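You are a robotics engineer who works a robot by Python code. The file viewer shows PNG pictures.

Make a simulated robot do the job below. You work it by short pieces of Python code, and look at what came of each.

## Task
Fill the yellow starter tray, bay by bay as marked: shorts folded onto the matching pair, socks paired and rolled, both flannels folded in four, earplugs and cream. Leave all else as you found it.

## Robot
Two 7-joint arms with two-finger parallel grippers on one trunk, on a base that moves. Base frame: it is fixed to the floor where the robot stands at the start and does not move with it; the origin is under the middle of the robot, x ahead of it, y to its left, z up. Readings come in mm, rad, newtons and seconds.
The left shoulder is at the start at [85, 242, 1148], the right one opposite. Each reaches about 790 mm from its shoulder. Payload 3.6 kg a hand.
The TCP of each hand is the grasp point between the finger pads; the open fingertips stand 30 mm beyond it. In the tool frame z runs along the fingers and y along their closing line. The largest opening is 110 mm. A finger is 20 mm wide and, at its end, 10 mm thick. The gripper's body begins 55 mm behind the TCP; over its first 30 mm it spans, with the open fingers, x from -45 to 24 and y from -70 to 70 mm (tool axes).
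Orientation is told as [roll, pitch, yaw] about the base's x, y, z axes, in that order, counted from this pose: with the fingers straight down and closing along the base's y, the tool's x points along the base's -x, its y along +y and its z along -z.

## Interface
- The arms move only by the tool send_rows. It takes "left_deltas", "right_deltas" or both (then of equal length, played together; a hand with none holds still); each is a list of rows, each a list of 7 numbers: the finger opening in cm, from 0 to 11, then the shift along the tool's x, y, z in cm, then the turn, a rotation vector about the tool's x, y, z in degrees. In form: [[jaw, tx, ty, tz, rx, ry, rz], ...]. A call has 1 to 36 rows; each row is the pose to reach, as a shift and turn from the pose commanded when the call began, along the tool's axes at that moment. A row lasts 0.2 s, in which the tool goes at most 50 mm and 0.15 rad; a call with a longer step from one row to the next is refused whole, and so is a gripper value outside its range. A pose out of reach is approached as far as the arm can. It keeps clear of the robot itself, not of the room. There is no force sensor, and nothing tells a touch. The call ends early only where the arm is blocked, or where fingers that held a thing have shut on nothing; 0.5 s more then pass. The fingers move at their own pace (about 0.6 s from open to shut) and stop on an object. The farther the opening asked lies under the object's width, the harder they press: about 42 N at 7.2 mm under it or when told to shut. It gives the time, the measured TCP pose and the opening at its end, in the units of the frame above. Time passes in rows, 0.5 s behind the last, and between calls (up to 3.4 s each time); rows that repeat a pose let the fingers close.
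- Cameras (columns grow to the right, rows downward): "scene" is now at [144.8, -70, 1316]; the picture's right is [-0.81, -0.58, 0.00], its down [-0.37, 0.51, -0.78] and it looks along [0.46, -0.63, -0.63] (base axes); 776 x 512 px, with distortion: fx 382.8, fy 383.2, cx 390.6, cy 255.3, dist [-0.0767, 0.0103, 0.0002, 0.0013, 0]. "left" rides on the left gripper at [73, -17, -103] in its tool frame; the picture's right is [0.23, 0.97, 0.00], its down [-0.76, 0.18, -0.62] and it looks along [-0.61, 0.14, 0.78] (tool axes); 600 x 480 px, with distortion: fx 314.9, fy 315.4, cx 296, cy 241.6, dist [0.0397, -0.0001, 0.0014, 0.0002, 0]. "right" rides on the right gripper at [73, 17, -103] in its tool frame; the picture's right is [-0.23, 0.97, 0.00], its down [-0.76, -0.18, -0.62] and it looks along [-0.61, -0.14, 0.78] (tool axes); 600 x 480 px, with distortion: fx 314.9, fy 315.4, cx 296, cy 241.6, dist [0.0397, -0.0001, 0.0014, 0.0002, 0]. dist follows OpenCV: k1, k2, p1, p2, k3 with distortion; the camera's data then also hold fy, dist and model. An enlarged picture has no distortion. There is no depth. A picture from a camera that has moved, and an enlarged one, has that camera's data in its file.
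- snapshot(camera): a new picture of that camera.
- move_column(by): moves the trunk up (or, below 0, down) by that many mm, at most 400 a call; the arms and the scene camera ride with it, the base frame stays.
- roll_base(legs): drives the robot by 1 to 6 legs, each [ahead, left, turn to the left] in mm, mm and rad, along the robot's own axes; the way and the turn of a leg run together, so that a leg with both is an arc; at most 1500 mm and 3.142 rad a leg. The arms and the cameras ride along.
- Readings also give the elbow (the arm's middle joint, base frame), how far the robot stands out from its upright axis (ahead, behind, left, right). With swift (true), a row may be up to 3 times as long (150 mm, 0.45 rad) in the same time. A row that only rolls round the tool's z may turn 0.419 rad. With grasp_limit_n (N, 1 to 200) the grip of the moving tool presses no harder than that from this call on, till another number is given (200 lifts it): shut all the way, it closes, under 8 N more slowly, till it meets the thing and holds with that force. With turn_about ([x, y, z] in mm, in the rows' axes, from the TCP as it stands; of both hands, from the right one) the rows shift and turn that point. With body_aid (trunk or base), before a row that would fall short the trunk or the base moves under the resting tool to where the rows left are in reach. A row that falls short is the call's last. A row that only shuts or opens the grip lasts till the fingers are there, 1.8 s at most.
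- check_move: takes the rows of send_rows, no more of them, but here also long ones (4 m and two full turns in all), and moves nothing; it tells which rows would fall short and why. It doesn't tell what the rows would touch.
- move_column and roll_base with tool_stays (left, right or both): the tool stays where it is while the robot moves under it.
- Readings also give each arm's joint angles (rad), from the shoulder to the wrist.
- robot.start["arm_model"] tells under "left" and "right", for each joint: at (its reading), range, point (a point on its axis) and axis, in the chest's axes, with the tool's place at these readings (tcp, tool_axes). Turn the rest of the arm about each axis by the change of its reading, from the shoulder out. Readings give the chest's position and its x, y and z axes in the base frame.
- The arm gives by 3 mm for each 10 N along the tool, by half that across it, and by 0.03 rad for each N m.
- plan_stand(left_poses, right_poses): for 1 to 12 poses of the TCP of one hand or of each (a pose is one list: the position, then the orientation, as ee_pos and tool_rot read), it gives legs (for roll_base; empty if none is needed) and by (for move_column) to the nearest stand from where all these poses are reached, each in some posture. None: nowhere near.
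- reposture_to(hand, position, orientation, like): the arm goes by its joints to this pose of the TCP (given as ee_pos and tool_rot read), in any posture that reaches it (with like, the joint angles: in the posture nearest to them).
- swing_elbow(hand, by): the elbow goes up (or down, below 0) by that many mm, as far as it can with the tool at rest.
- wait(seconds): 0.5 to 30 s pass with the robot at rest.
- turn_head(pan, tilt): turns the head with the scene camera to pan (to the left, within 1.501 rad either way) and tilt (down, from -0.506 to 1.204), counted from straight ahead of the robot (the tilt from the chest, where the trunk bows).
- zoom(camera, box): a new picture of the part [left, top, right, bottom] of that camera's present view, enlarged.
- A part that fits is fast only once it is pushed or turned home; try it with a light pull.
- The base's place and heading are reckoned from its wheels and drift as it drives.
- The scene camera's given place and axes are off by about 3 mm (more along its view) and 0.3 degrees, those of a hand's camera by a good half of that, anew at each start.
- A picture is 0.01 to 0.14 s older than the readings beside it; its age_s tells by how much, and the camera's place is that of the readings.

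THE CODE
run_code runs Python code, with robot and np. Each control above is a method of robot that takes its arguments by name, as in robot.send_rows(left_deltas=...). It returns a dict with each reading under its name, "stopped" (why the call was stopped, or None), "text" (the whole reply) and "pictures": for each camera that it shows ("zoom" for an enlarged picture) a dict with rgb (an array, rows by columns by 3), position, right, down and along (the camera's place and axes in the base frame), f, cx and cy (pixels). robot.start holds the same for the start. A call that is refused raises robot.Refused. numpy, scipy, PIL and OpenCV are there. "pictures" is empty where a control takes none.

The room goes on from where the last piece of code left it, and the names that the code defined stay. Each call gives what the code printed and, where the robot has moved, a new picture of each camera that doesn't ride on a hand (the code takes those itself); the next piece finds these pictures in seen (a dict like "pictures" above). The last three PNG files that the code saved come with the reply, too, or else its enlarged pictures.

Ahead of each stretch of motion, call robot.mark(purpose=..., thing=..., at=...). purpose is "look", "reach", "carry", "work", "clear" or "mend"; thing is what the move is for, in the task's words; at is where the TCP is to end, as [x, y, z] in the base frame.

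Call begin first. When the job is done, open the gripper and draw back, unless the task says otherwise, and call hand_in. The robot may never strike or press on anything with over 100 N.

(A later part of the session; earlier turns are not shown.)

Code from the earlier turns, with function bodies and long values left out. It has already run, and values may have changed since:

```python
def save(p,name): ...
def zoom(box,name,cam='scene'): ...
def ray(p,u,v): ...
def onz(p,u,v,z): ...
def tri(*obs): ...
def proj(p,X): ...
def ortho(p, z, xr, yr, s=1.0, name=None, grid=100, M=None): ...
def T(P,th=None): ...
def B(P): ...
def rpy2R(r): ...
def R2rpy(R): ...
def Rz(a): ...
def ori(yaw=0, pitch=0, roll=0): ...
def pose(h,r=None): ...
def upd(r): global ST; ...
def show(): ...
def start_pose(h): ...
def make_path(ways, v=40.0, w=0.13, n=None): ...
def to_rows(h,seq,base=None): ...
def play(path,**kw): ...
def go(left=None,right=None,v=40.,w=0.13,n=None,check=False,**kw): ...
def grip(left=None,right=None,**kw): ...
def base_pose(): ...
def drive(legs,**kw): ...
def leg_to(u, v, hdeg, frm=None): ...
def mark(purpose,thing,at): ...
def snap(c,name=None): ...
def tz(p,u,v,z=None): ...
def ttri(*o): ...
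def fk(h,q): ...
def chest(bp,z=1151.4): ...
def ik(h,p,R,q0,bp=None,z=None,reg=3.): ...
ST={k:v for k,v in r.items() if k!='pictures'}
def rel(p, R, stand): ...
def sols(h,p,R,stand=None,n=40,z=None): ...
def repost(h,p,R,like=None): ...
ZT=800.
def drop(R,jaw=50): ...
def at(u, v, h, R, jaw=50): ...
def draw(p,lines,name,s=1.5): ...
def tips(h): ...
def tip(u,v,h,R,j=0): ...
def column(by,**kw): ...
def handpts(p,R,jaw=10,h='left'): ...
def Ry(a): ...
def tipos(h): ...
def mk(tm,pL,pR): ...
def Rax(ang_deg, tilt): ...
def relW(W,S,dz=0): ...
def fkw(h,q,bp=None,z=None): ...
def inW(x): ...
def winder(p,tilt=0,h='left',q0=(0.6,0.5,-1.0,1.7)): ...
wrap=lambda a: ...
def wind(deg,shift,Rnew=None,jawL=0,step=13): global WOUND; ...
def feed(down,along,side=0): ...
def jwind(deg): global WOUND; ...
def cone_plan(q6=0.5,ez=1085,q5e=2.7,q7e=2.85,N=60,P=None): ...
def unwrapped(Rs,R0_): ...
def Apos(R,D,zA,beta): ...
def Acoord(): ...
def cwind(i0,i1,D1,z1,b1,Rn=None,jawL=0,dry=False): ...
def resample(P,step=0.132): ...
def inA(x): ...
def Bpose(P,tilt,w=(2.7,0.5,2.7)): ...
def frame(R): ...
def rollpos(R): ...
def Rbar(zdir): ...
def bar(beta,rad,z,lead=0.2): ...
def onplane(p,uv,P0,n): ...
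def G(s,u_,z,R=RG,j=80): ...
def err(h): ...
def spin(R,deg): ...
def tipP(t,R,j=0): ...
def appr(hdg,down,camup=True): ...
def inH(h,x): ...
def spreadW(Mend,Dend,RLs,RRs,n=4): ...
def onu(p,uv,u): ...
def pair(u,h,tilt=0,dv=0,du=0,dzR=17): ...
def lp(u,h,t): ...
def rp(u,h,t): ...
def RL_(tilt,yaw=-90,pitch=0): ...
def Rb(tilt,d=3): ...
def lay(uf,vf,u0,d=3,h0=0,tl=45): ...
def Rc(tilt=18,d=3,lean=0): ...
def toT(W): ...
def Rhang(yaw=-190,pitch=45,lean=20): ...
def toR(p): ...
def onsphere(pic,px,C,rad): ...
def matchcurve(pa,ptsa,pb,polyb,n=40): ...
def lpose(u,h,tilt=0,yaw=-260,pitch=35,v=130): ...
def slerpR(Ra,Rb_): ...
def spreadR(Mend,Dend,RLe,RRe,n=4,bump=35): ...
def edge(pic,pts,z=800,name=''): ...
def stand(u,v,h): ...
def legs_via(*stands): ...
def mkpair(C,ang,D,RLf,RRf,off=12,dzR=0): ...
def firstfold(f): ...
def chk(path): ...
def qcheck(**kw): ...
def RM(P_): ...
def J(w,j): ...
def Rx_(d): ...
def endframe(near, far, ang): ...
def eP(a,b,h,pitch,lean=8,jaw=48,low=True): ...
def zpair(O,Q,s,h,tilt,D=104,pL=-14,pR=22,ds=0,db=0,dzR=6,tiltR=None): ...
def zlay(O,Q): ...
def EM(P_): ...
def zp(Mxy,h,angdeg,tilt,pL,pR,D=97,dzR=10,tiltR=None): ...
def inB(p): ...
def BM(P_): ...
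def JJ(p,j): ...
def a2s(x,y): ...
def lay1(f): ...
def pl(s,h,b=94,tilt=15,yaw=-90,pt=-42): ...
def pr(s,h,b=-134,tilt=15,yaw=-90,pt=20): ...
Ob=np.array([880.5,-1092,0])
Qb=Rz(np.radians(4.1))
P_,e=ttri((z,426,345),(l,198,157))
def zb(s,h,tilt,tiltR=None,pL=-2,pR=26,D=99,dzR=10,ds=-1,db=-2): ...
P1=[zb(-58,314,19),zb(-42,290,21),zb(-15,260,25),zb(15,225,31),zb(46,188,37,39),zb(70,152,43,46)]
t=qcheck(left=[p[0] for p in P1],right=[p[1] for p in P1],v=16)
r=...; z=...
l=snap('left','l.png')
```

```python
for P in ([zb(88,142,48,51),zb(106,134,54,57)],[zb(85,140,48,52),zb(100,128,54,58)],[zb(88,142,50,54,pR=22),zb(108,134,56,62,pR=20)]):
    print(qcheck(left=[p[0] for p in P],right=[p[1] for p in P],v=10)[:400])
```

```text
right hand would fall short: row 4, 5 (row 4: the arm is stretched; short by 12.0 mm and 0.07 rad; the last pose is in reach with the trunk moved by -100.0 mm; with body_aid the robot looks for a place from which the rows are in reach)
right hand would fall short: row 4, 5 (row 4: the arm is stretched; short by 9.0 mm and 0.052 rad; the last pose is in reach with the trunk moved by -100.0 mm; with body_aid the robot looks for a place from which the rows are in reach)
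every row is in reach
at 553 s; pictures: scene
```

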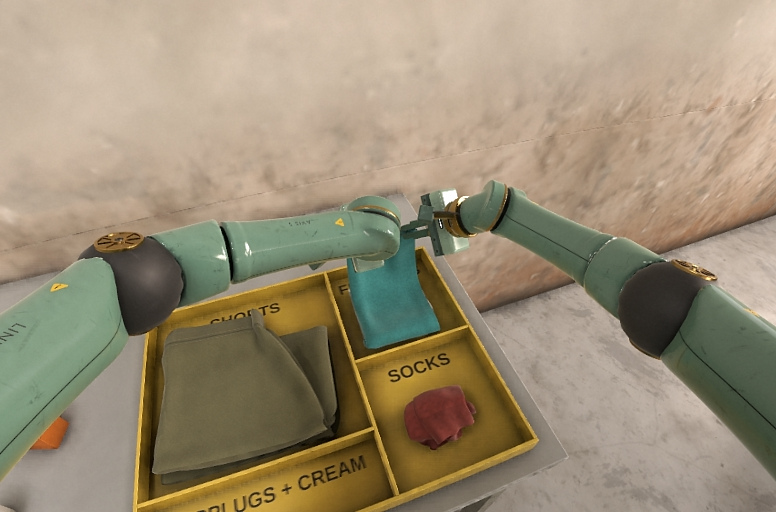

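```python
P=[zb(90,150,50,54,pR=23),zb(110,148,56,62,pR=21)]
t=qcheck(left=[p[0] for p in P],right=[p[1] for p in P],v=10); print(t[:300])
if t.startswith('every'):
    go(left=[p[0] for p in P],right=[p[1] for p in P],v=10)
    show();print(err('left'),err('right'))
    z=zoom([310,220,510,390],'z.png'); z1=zoom([345,290,455,360],'z1.png')
    o=ortho(z,832,(-130,130),(-130,130),3,'o.png',M=BM,grid=25)
```

```text
every row is in reach
left [  960.9 -1035.2   965. ] [ 56.   -1.1 -87.5] jaw 6.3 q [ 1.26  0.   -1.77  0.84  0.66 -1.25  0.53] elb [ 675. -807. 1187.]
right [  970.5 -1146.8   971.1] [ 63.7   9.8 -66.9] jaw 5.2 q [ 1.12 -0.04 -0.95  0.28 -1.23  0.52 -2.92] elb [  553. -1208.  1168.]
base [ 302.4 -926.9] -15.7 chest z 1307.7 t 554.8 out [730.0, 330.0, 300.0, 300.0] stopped None
[-0.1  2.4  0.2] [-0.5  1.2 -0. ]
at 555 s; pictures: scene, z.png, z1.png, o.png
```

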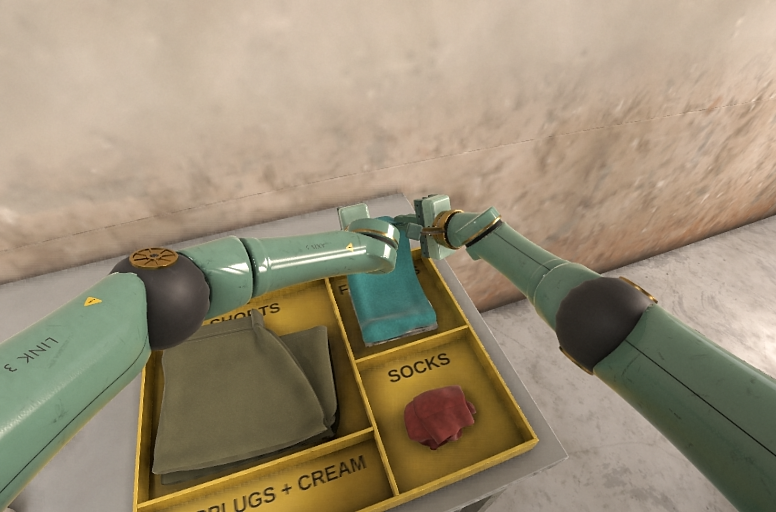

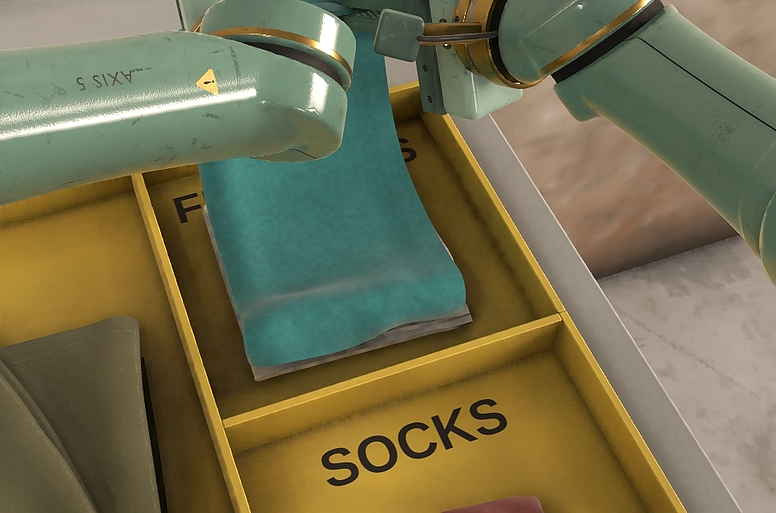

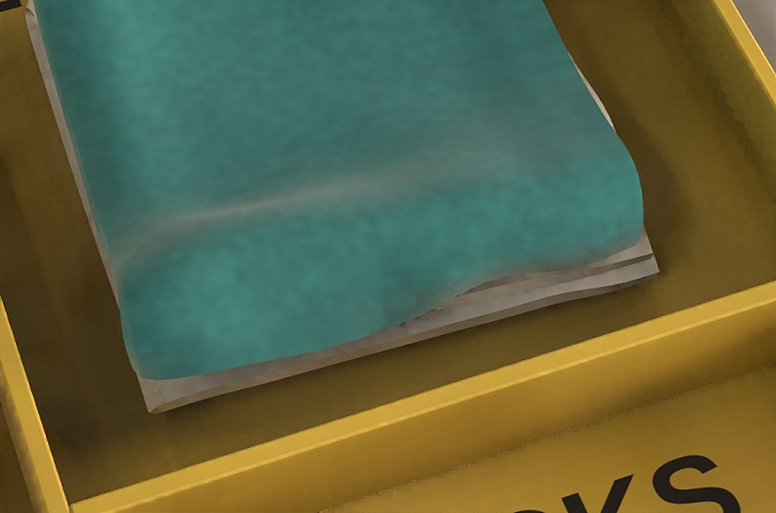

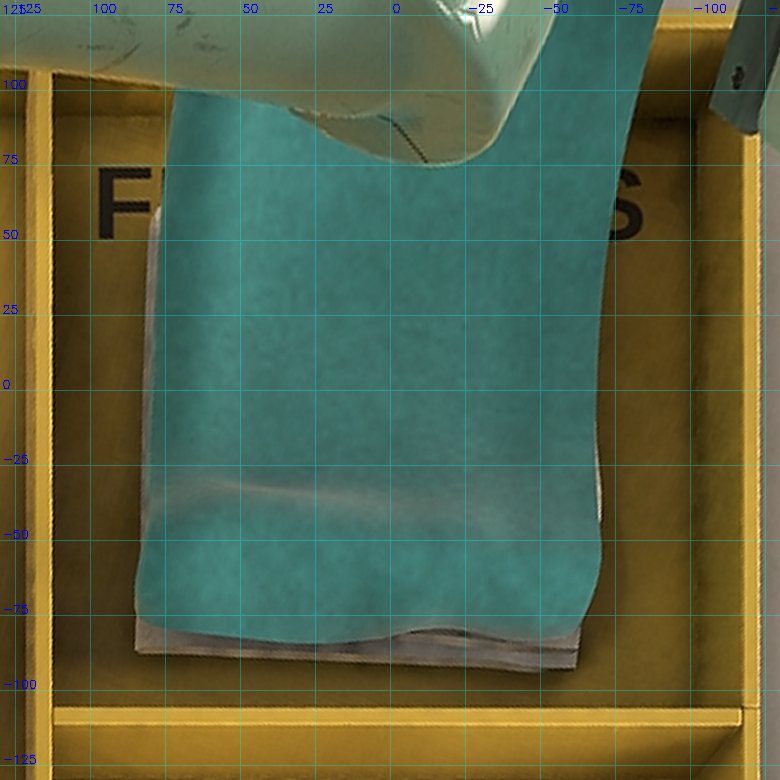

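```python
column(-80,tool_stays='both')
show()
print(inB(tipos('left')),inB(tipos('right')))
P=[zb(126,146,56,60,pR=22),zb(142,144,56,60,pR=22)]
t=qcheck(left=[p[0] for p in P],right=[p[1] for p in P],v=10); print(t[:300])
if t.startswith('every'):
    go(left=[p[0] for p in P],right=[p[1] for p in P],v=10)
    show();print(err('left'),err('right'))
    z=zoom([310,200,510,370],'z.png')
    o=ortho(z,832,(-130,130),(-130,130),3,'o.png',M=BM,grid=25)
```

```text
left [  961.4 -1035.3   965.8] [ 56.   -1.1 -87.4] jaw 6.3 q [ 1.42  0.15 -1.67  1.2   0.82 -1.55  0.57] elb [ 718. -772. 1141.]
right [  970.3 -1147.2   971.3] [ 63.5   9.4 -67.4] jaw 5.2 q [ 1.33  0.31 -1.48  1.   -1.76  0.3  -1.64] elb [  551. -1317.  1121.]
base [ 302.4 -926.9] -15.7 chest z 1228.0 t 556.7 out [730.0, 330.0, 330.0, 380.0] stopped None
[109.6  49.8 949. ] [110.4 -50.9 958.1]
every row is in reach
left [  992.3 -1035.5   959.8] [ 55.9  -1.  -87.4] jaw 6.3 q [ 1.42  0.1  -1.68  1.02  0.79 -1.4   0.46] elb [ 714. -788. 1142.]
right [ 1003.8 -1145.5   967.9] [ 62.   10.9 -66.5] jaw 5.2 q [ 1.3   0.1  -1.26  0.59 -1.4   0.5  -2.32] elb [  575. -1256.  1117.]
base [ 302.4 -926.9] -15.7 chest z 1227.9 t 558.2 out [760.0, 330.0, 320.0, 320.0] stopped None
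[-0.6 -0.3 -1. ] [ 0.3  0.6 -0. ]
at 558 s; pictures: scene, z.png, o.png
```

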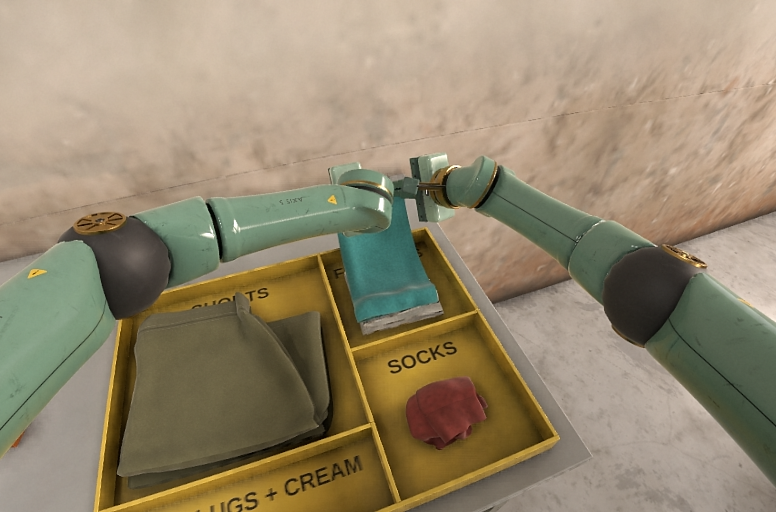

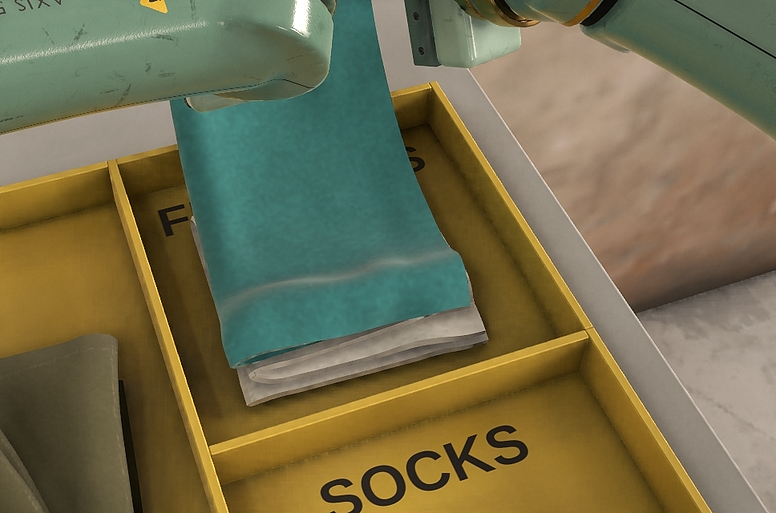

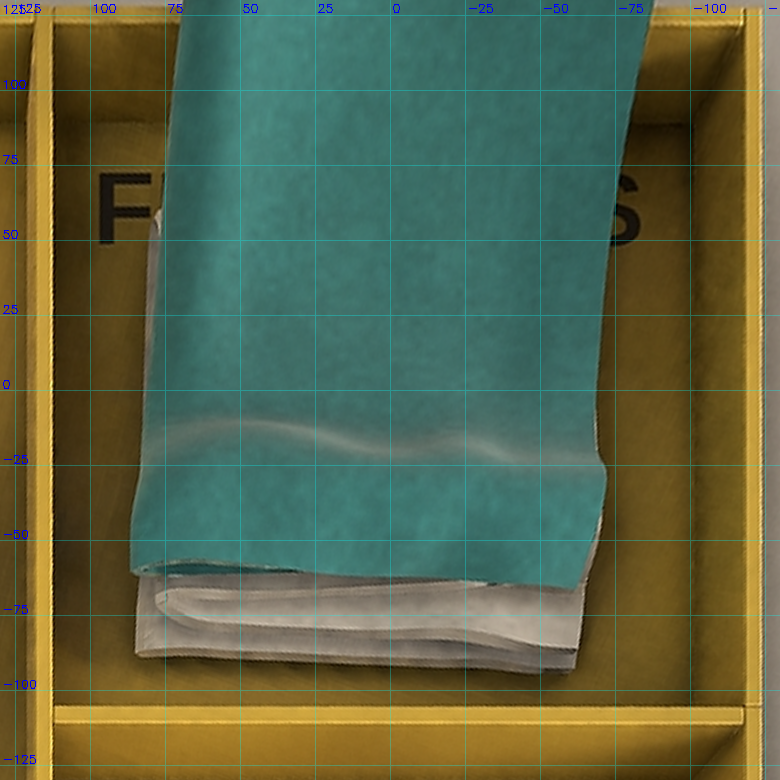

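```python
P2=[zb(110,142,52,56,pR=22,db=2),zb(62,132,44,46,pR=24,db=5),zb(20,110,36,37,pR=24,db=7),zb(-8,86,32,pR=23,db=8),zb(-19,73,30,pR=22,db=8)]
t=qcheck(left=[p[0] for p in P2],right=[p[1] for p in P2],v=18); print(t[:500])
if t.startswith('every'):
    mark('work','teal flannel',list(P2[-1][1][0]))
    go(left=[p[0] for p in P2],right=[p[1] for p in P2],v=18)
    show();print(err('left'),err('right'))
    z=zoom([310,200,510,370],'z.png'); r=snap('right','r.png'); l=snap('left','l.png')
```

```text
every row is in reach
left [  840.8 -1036.2   898.2] [ 30.2  -1.6 -86.7] jaw 5.9 q [ 1.31  0.2  -1.6   1.45  1.22 -1.74  0.65] elb [ 712. -753. 1113.]
right [  853.  -1147.6   907.1] [ 32.3  19.3 -74.1] jaw 5.2 q [ 1.44  0.48 -1.73  1.33 -1.77  0.72 -1.4 ] elb [  532. -1362.  1152.]
base [ 302.4 -926.9] -15.7 chest z 1228.4 t 561.0 out [630.0, 330.0, 340.0, 430.0] stopped None
[-0.6 -0.1 -0.8] [ 0.6 -0.8  0. ]
at 561 s; pictures: scene, z.png, r.png, l.png
```

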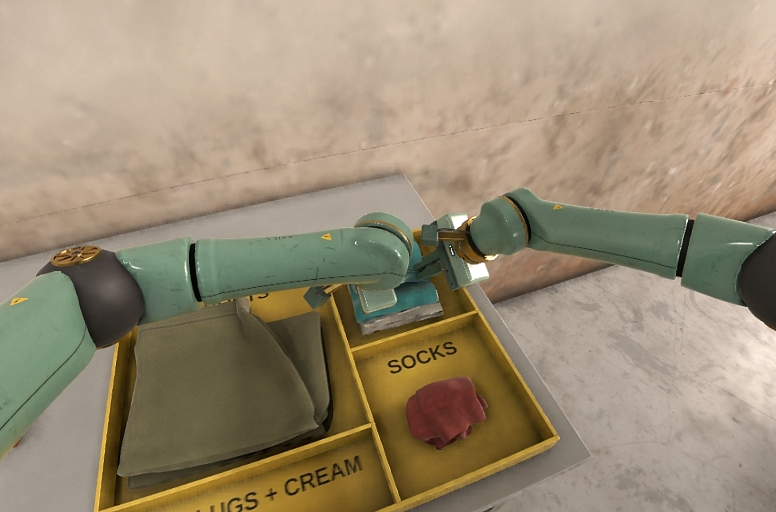

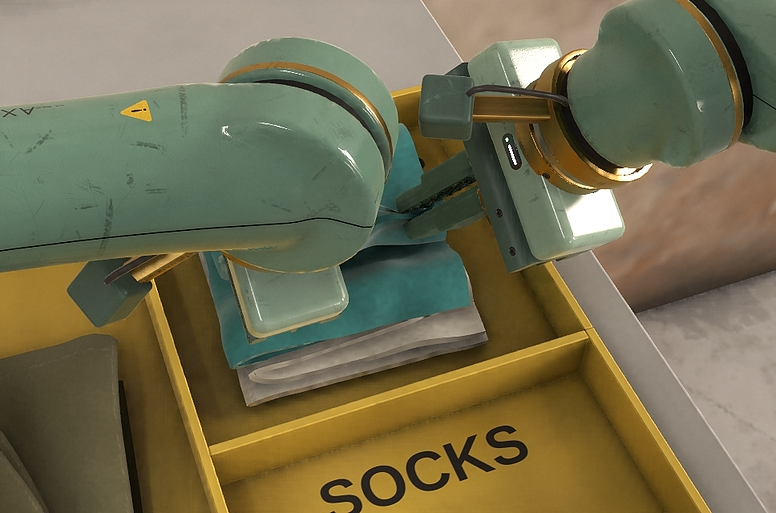

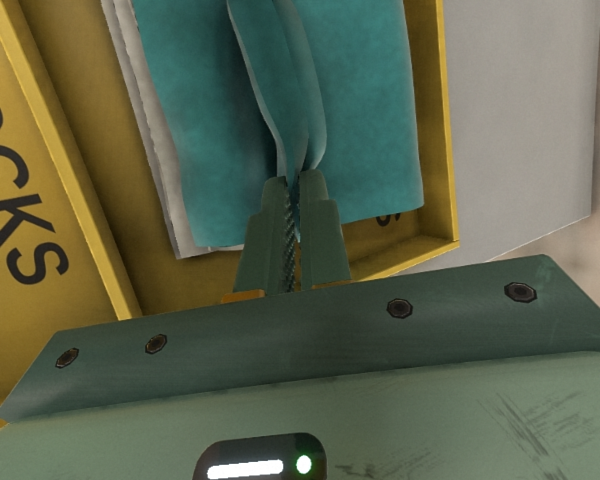

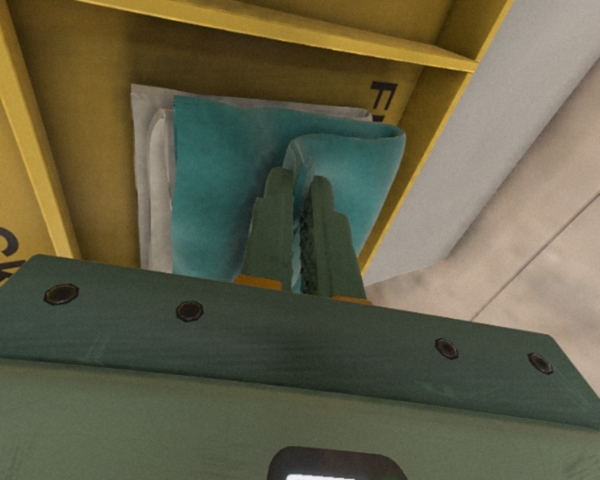

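```python
print('left: hem',ttri((l,174,95),(z,231,367))[0].round(1), inB(ttri((l,174,95),(z,231,367))[0]))
print('left fold',[inB(tz(l,406,131,zz)) for zz in (835,845)])
print('right hem',inB(ttri((r,196,246),(z,470,305))[0]),'fold',inB(ttri((r,423,204),(z,402,124))[0]),ttri((r,423,204),(z,402,124))[1])
l1=zoom([230,100,430,260],'l1.png','left'); r1=zoom([200,60,400,260],'r1.png','right')
```

```text
left: hem [  806.3 -1009.4   844. ] [-68.1  87.7 844. ]
left fold [array([ 86.9,  69.9, 835. ]), array([ 73.6,  74.5, 845. ])]
right hem [-64.3 -64.4 828.9] fold [ 71.8 -73.  863.6] [6.1, 6.1]
at 561 s; pictures: l1.png, r1.png
```

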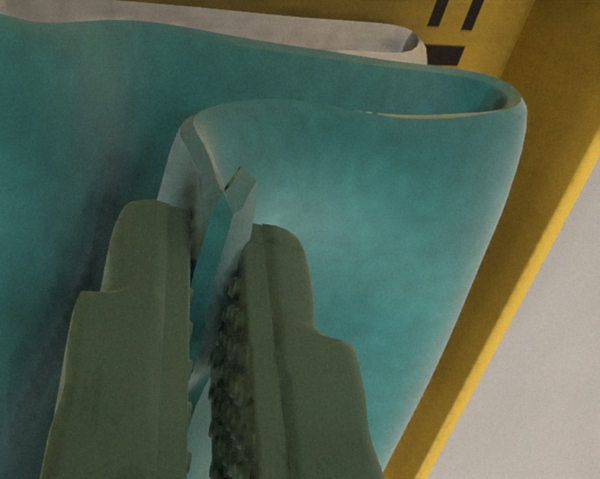

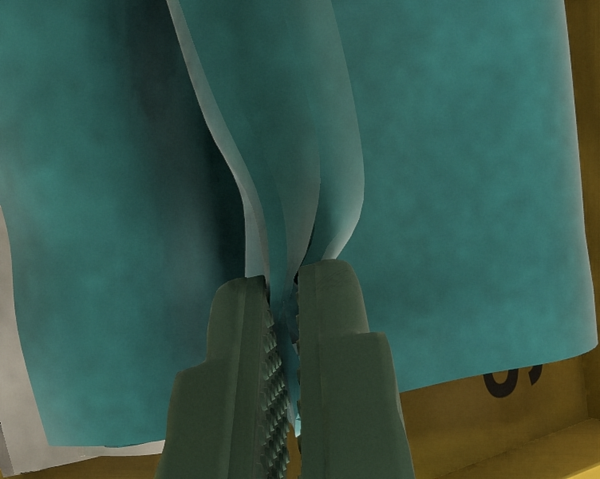

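```python
P3a=[zb(-25,68,32,pR=22,db=8)]
P3=[JJ(zb(-42,68,32,pR=22,db=8),26),JJ(zb(-64,72,30,pR=22,db=8,D=108),26),JJ(zb(-90,120,26,24,pR=20,db=8,D=140),30)]
WL=[p[0] for p in P3];WR=[p[1] for p in P3]
WL+=toT([tipP([450,240,990],Ry(-8)@ori(-80,0),50)]); WR+=toT([tipP([390,-200,990],ori(-85,10),60)])
t=qcheck(left=[P3a[0][0]]+WL,right=[P3a[0][1]]+WR,v=30); print(t[:500])
if t.startswith('every'):
    go(left=[P3a[0][0]],right=[P3a[0][1]],v=10)
    mark('clear','teal flannel',list(WR[-1][0]))
    grip(left=26,right=26)
    go(left=WL,right=WR,v=28)
    show();print([x for x in ST['text'].split('\n') if 'reach' in x])
    z=zoom([320,215,490,350],'z.png')
    o=ortho(z,845,(-130,130),(-130,130),3,'o.png',M=BM,grid=25)
```

```text
every row is in reach
left [ 796.4 -816.7 1018.9] [  7.9  -1.3 -95.6] jaw 49.0 q [ 1.44  0.94 -1.33  2.05  1.98 -1.96  0.32] elb [ 681. -536. 1182.]
right [  623.3 -1232.5  1019. ] [ 1.000e-01  1.040e+01 -1.006e+02] jaw 58.1 q [ 1.95  0.99 -1.95  2.15 -1.85  1.42 -0.96] elb [  411. -1461.  1266.]
base [ 302.4 -926.9] -15.7 chest z 1227.7 t 570.1 out [500.0, 330.0, 550.0, 560.0] stopped None
[]
at 570 s; pictures: scene, z.png, o.png
```

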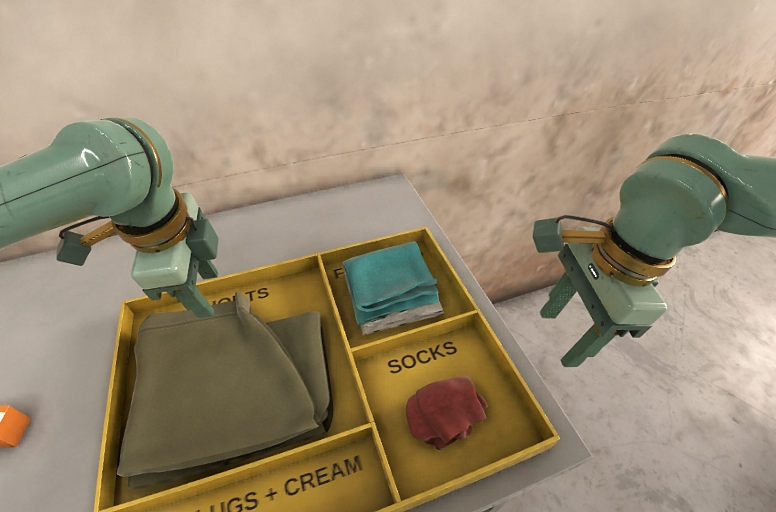

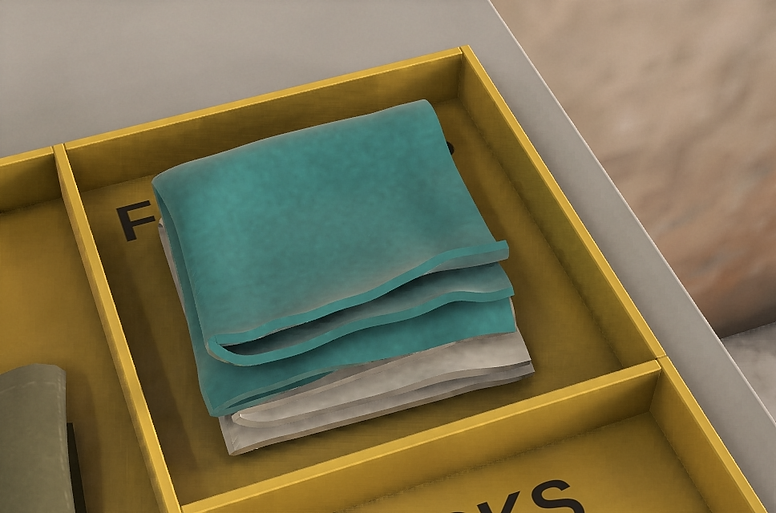

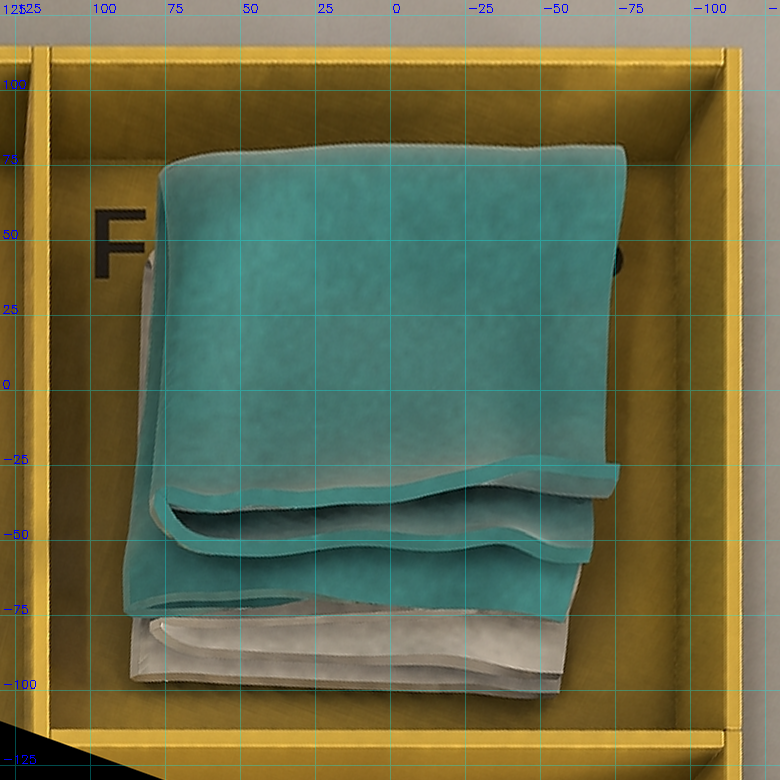

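```python
for name,px in [('top R',(507,246)),('2nd R',(513,292)),('hem R',(515,331)),('fold R',(428,100)),('top L',(212,338))]:
    print(name,[tuple(inB(tz(z,*px,zz))) for zz in (830,845,860,875)])
l=snap('left','l.png'); r=snap('right','r.png')
```

```text
top R [(np.float64(-17.5), np.float64(-82.2), np.float64(830.0)), (np.float64(-28.8), np.float64(-75.6), np.float64(845.0)), (np.float64(-40.0), np.float64(-69.0), np.float64(860.0)), (np.float64(-51.3), np.float64(-62.5), np.float64(875.0))]
2nd R [(np.float64(-45.4), np.float64(-72.6), np.float64(830.0)), (np.float64(-55.9), np.float64(-66.3), np.float64(845.0)), (np.float64(-66.4), np.float64(-60.0), np.float64(860.0)), (np.float64(-76.8), np.float64(-53.7), np.float64(875.0))]
hem R [(np.float64(-67.4), np.float64(-63.5), np.float64(830.0)), (np.float64(-77.2), np.float64(-57.5), np.float64(845.0)), (np.float64(-87.1), np.float64(-51.4), np.float64(860.0)), (np.float64(-97.0), np.float64(-45.4), np.float64(875.0))]
fold R [(np.float64(94.0), np.float64(-85.2), np.float64(830.0)), (np.float64(79.8), np.float64(-78.6), np.float64(845.0)), (np.float64(65.5), np.float64(-72.0), np.float64(860.0)), (np.float64(51.3), np.float64(-65.3), np.float64(875.0))]
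top L [(np.float64(-22.4), np.float64(73.7), np.float64(830.0)), (np.float64(-33.5), np.float64(76.0), np.float64(845.0)), (np.float64(-44.6), np.float64(78.3), np.float64(860.0)), (np.float64(-55.7), np.float64(80.7), np.float64(875.0))]
at 570 s; pictures: l.png, r.png
```

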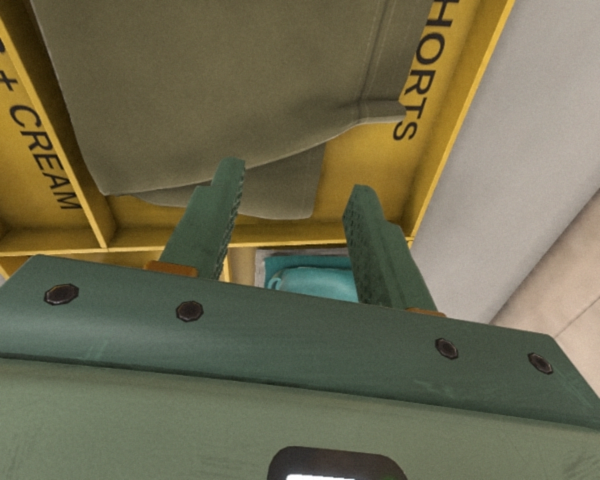

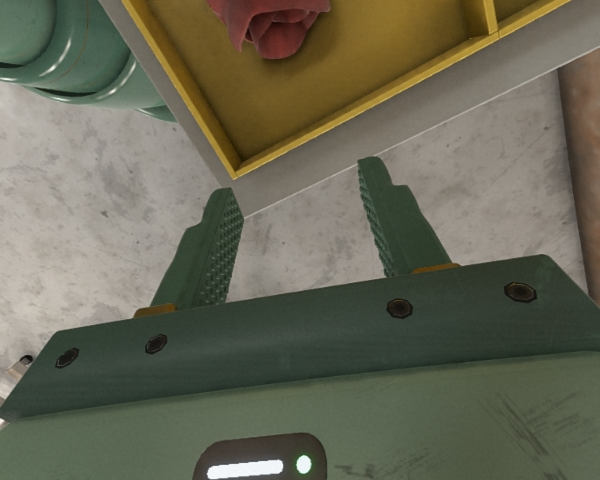

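```python
def pat(s,h,tilt=14,jaw=80):
    p=Ob+Qb@[s,5,0]; return at(p[0],p[1],h,Qb@Ry(-tilt)@ori(-180,0),jaw)
W=[tipP([740,-1160,ZT+170],Qb@Ry(-10)@ori(-140,5),75),pat(-24,115),pat(-24,80),pat(-27,58),pat(-29,45)]
t=qcheck(right=W); print(t[:300])
if t.startswith('every'):
    mark('work','teal flannel',list(W[-1][0]))
    go(right=W,v=30)
    print(err('right'))
    r=snap('right','r.png'); z=zoom([320,215,490,350],'z.png')
```

```text
every row is in reach
[ 0.4 -0.2  2.3]
at 573 s; pictures: scene, r.png, z.png
```

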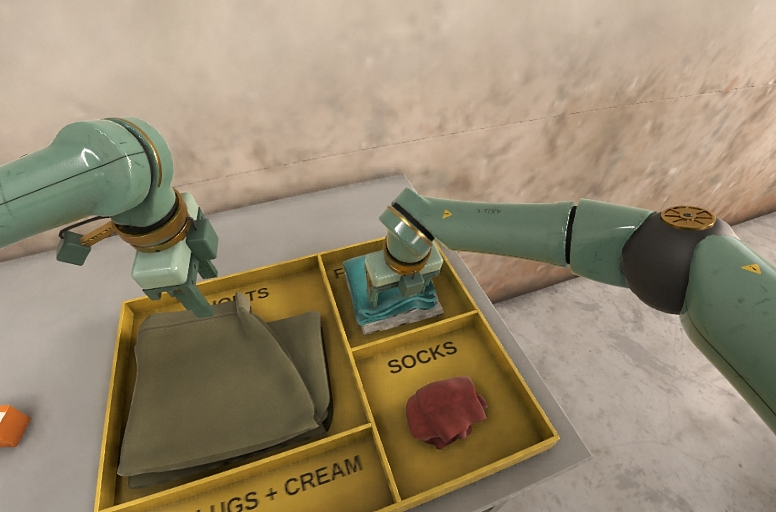

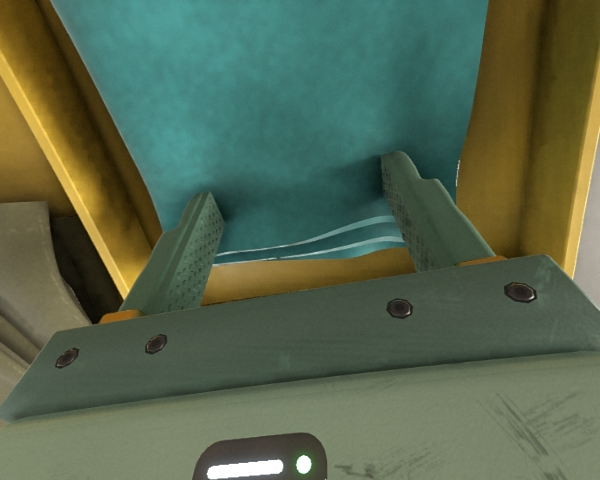

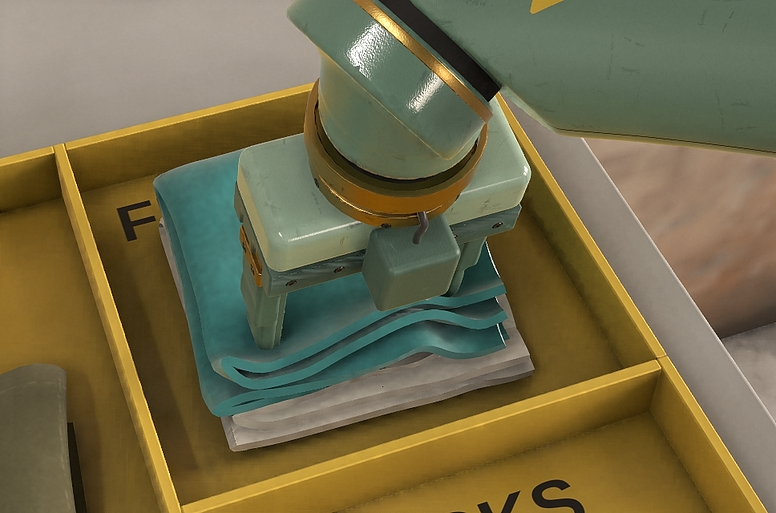

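```python
W=[pat(-28,75),pat(-45,135)]+toT([tipP([400,-190,975],ori(-150,5),80)])
t=qcheck(right=W); print(t[:300])
if t.startswith('every'):
    mark('clear','teal flannel',list(W[-1][0]))
    go(right=W,v=34)
    show()
    z=zoom([320,215,490,350],'z.png')
    o=ortho(z,845,(-130,130),(-130,130),3,'o.png',M=BM,grid=25)
```

```text
every row is in reach
left [ 796.2 -816.3 1019.5] [  7.9  -1.3 -95.6] jaw 49.0 q [ 1.44  0.94 -1.34  2.05  1.98 -1.96  0.32] elb [ 682. -536. 1182.]
right [  634.1 -1220.6  1004.6] [  -0.3    5.4 -165.4] jaw 79.1 q [ 1.85  0.89 -1.87  2.18 -2.1   1.54  0.31] elb [  441. -1449.  1253.]
base [ 302.4 -926.9] -15.7 chest z 1227.0 t 575.9 out [500.0, 330.0, 550.0, 540.0] stopped None
at 576 s; pictures: scene, z.png, o.png
```

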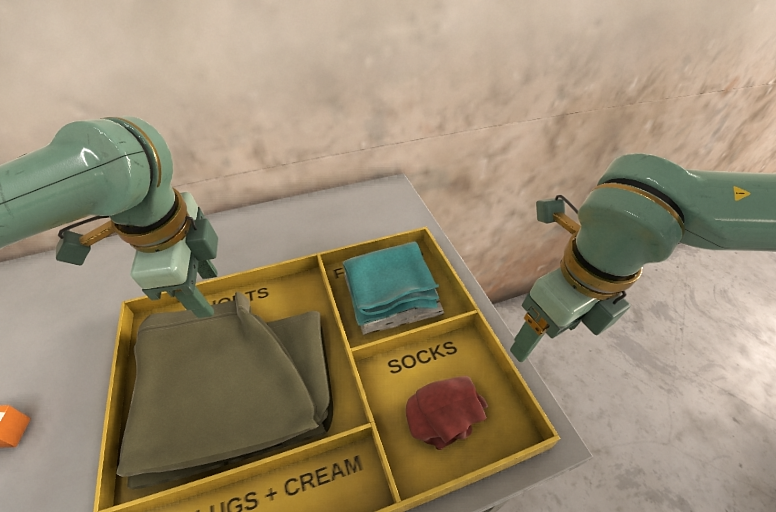

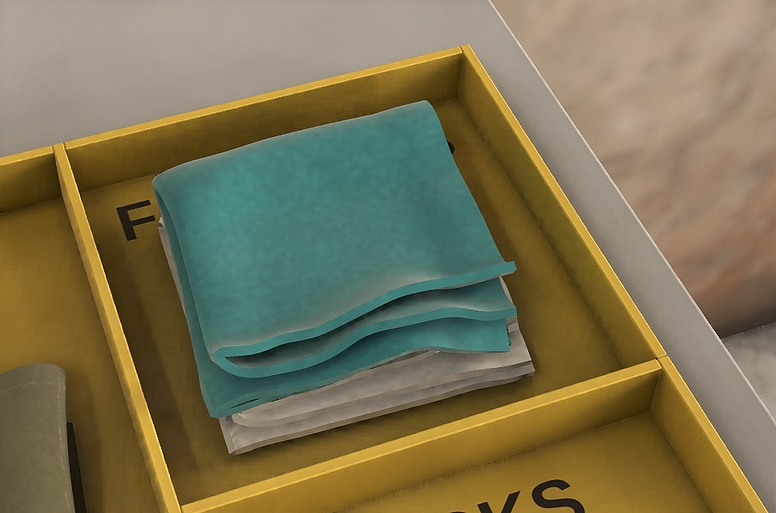

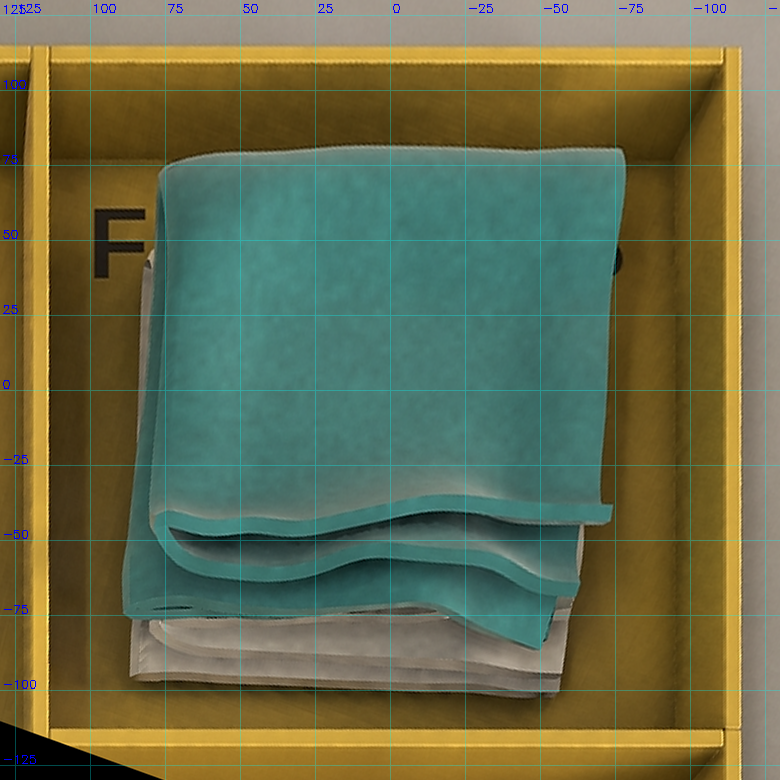

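```python
L_=legs_via((253,-494,np.degrees(base_pose()[2]))); print(L_)
assert abs(L_[0][2])<0.01
mark('reach','earplugs and cream',[640,-400,900])
drive(L_)
show()
S25=snap('scene','s.png')
```

```text
[[-164.6961041383399, 403.3931978596423, 0.0]]
left [ 744.6 -379.5 1018.7] [  7.9  -1.3 -95.6] jaw 49.0 q [ 1.44  0.94 -1.34  2.05  1.98 -1.96  0.32] elb [ 630.  -99. 1182.]
right [ 582.6 -783.8 1004.3] [  -0.2    5.2 -165.5] jaw 79.1 q [ 1.85  0.89 -1.88  2.18 -2.1   1.54  0.31] elb [  389. -1012.  1253.]
base [ 245.9 -488.5] -15.8 chest z 1227.2 t 579.1 out [500.0, 320.0, 550.0, 530.0] stopped None
at 579 s; pictures: scene, s.png
```

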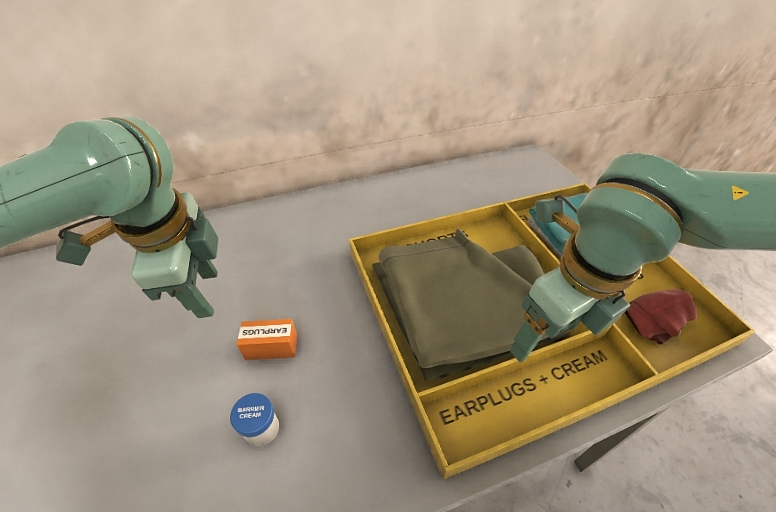

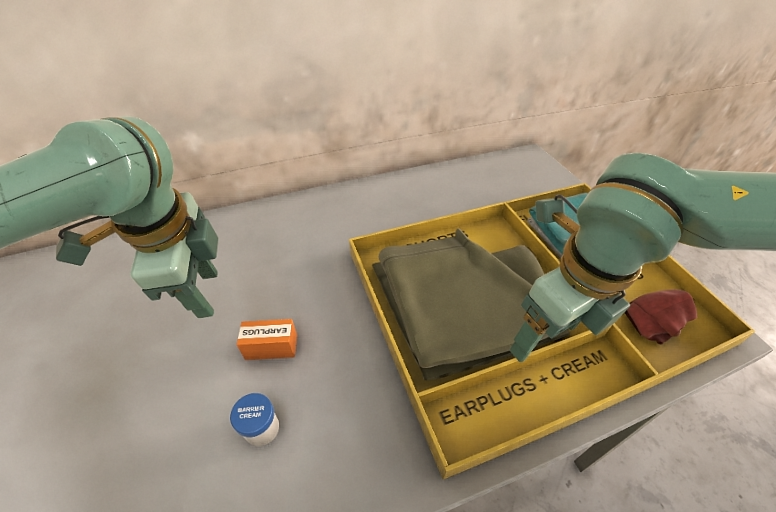

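```python
zb_=zoom([215,300,325,380],'z1.png'); zj=zoom([205,380,305,460],'z2.png'); l=snap('left','l.png')
zt=zoom([395,300,695,500],'z3.png')
```

```text
at 579 s; pictures: z2.png, l.png, z3.png
```

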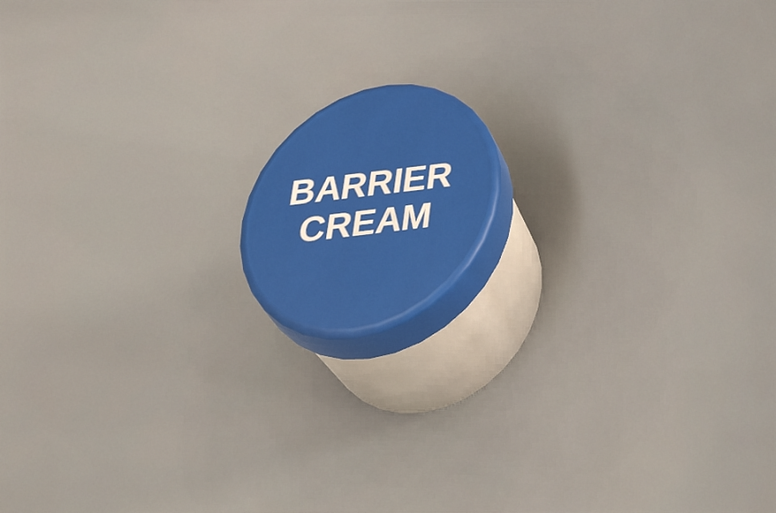

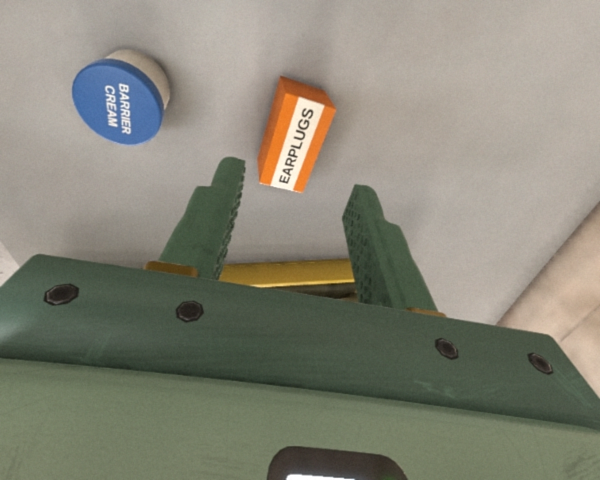

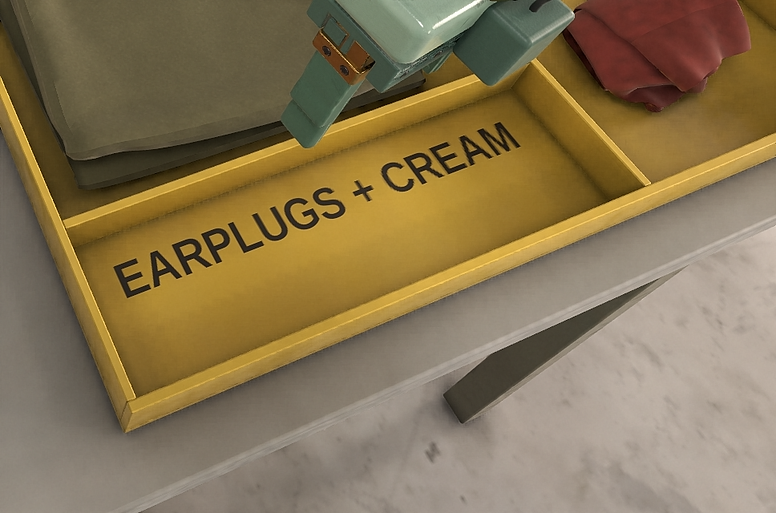

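View /workdir/runs/start0/z1.png

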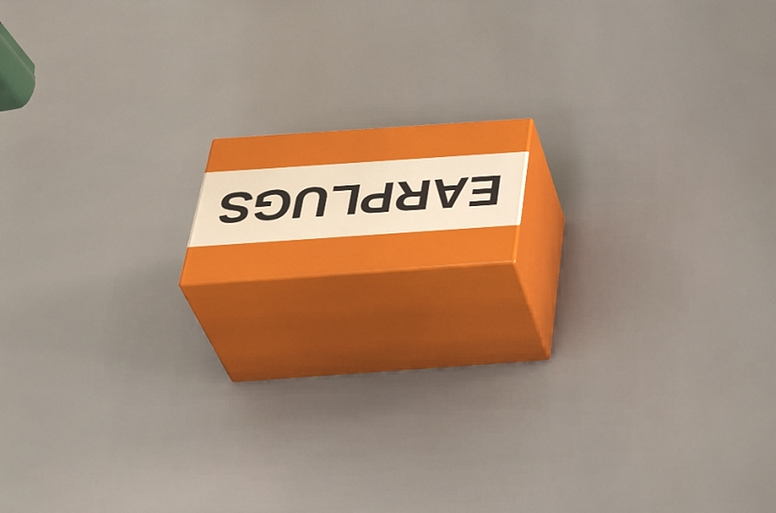

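```python
bot=[tz(zb_,*p,800) for p in [(233,381),(550,359),(565,218)]]; print('box bottom',np.round(bot,1))
for zz in (845,850,855,860):
    print(zz,np.round([tz(zb_,*p,zz)[:2] for p in [(180,286),(516,262),(532,118),(212,139)]],1).tolist())
print('tri',[ttri((zb_,*a),(l,*b)) for a,b in [((212,139),(335,108)),((180,286),(286,92)),((532,118),(302,192)),((516,262),(266,184))]])
def circ(P_):
    P_=np.array(P_)[:,:2];A=np.c_[2*P_,np.ones(len(P_))];x=np.linalg.lstsq(A,(P_**2).sum(1),rcond=None)[0];return x[:2].round(1),(2*np.sqrt(x[2]+x[:2]@x[:2])).round(1)
print('jar base',circ([tz(zj,*p,801) for p in [(365,402),(410,413),(470,395),(515,355),(540,300),(540,255)]]))
for zz in (850,855,860,865): print(zz,'lid',circ([tz(zj,*p,zz) for p in [(241,240),(275,152),(340,98),(405,84),(470,110),(497,180),(465,265),(400,320),(330,335),(270,315)]]))
print('lid tri',ttri((zj,368,208),(l,117,104)))
print('bay',np.round([tz(zt,*p,843) for p in [(68,229),(134,399),(641,186),(531,66)]],1))
```

```text
box bottom [[ 759.8 -374.3  800. ]
 [ 743.2 -457.5  800. ]
 [ 787.  -466.1  800. ]]
845 [[762.5, -373.1], [746.2, -457.1], [790.5, -465.4], [807.0, -381.3]]
850 [[759.0, -374.6], [742.9, -457.7], [786.7, -466.0], [803.1, -382.7]]
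855 [[755.5, -376.0], [739.6, -458.4], [783.0, -466.5], [799.2, -384.0]]
860 [[752.0, -377.4], [736.2, -459.0], [779.2, -467.1], [795.3, -385.4]]
tri [(array([ 800. , -383.7,  854. ]), [0.0, 0.0]), (array([ 758. , -375.5,  852.2]), [0.6, 0.6]), (array([ 784.7, -466.3,  852.6]), [0.0, 0.0]), (array([ 746.7, -459.1,  848.8]), [3.0, 3.0])]
jar base (array([ 635.7, -395.5]), np.float64(52.5))
850 lid (array([ 640.6, -392.7]), np.float64(58.1))
855 lid (array([ 638.3, -394. ]), np.float64(57.5))
860 lid (array([ 635.9, -395.2]), np.float64(57.0))
865 lid (array([ 633.5, -396.5]), np.float64(56.5))
lid tri (array([ 635.4, -394.9,  860.1]), [0.1, 0.1])
bay [[ 603.4 -631.8  843. ]
 [ 503.9 -635.8  843. ]
 [ 530.9 -994.1  843. ]
 [ 626.8 -986.7  843. ]]
at 579 s; pictures: none, as the robot has not moved
```

```python
Rbx=ori(-101,0); Rj=ori(-172,0)
Wb=[at(770,-418,95,Rbx,72),at(772,-420,60,Rbx,72),at(772,-420,24,Rbx,72)]
Lw=tip(790,-300,150,ori(-95,0)); Rpre=at(634,-400,105,Rj,88)
Lb=tip(560,-722,100,ori(-86,0)); Rbay=tip(571,-888,115,ori(-176,0))
WLs=[Wb[-1],tip(775,-410,110,Rbx),Lw,Lw,Lw,tip(690,-520,140,ori(-90,0)),Lb,tip(560,-722,28,ori(-86,0))]
WRs=[tip(590,-740,170,Rj),tip(600,-660,160,Rj),Rpre,at(636,-395,40,Rj,88),tip(632,-410,125,Rj),tip(595,-680,135,Rj),Rbay,tip(571,-888,44,ori(-176,0))]
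print(qcheck(left=WLs,right=WRs,v=48)[:600])
t=qcheck(left=Wb)
if t.startswith('every'):
    mark('reach','earplugs',list(Wb[-1][0]))
    go(left=Wb[:2]); l=snap('left','l.png')
    o=ortho(l,851,(700,840),(-500,-340),4,'o.png',M=B,grid=25)
```

```text
every row is in reach
at 581 s; pictures: scene, l.png, o.png
```

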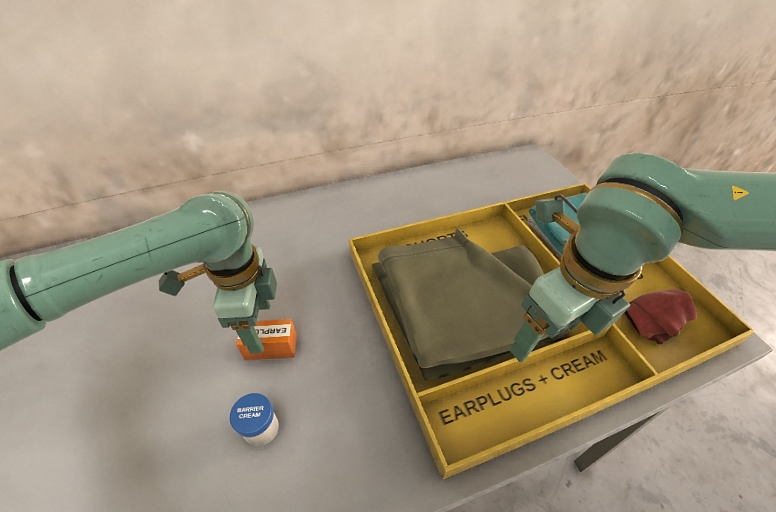

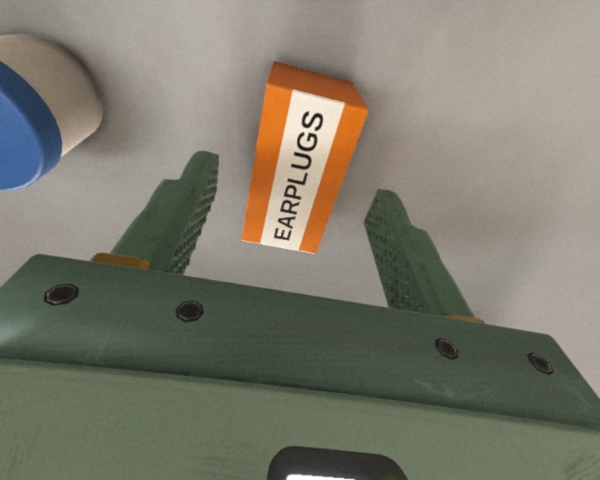

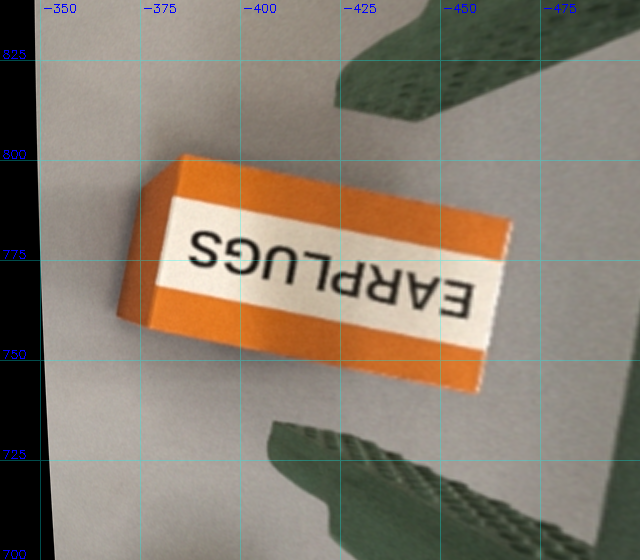

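```python
go(left=[at(771.5,-422,24,Rbx,72)],v=22)
grip(left=0,grasp_limit_n=15); print(ST['left_gripper_width'],err('left'))
if 38<ST['left_gripper_width']<48:
    mark('carry','earplugs',list(Lw[0]))
    WL=[tip(774,-415,75,Rbx),tip(785,-350,135,ori(-97,0)),Lw]
    WR=[at(585,-720,172,Rj,88),at(615,-520,150,Rj,88),Rpre]
    t=qcheck(left=WL,right=WR); print(t[:300])
    if t.startswith('every'):
        go(left=WL,right=WR)
        show(); r=snap('right','r.png')
        o=ortho(r,868,(570,700),(-460,-330),4,'o.png',M=B,grid=25)
```

```text
43.8 [-0.8 -1.   0.7]
every row is in reach
left [ 790.1 -301.   980.8] [  0.1  -0.1 -95.3] jaw 43.8 q [ 1.34  1.04 -1.3   1.79  2.02 -1.93 -0.04] elb [ 609.  -74. 1172.]
right [ 633.5 -399.9  934.8] [ 1.000e-01 -3.000e-01 -1.721e+02] jaw 87.1 q [ 1.57 -0.4  -1.8   1.2  -2.09  1.63  0.72] elb [ 544. -668. 1186.]
base [ 245.9 -488.9] -15.8 chest z 1227.1 t 586.9 out [530.0, 320.0, 570.0, 310.0] stopped None
at 587 s; pictures: scene, r.png, o.png
```

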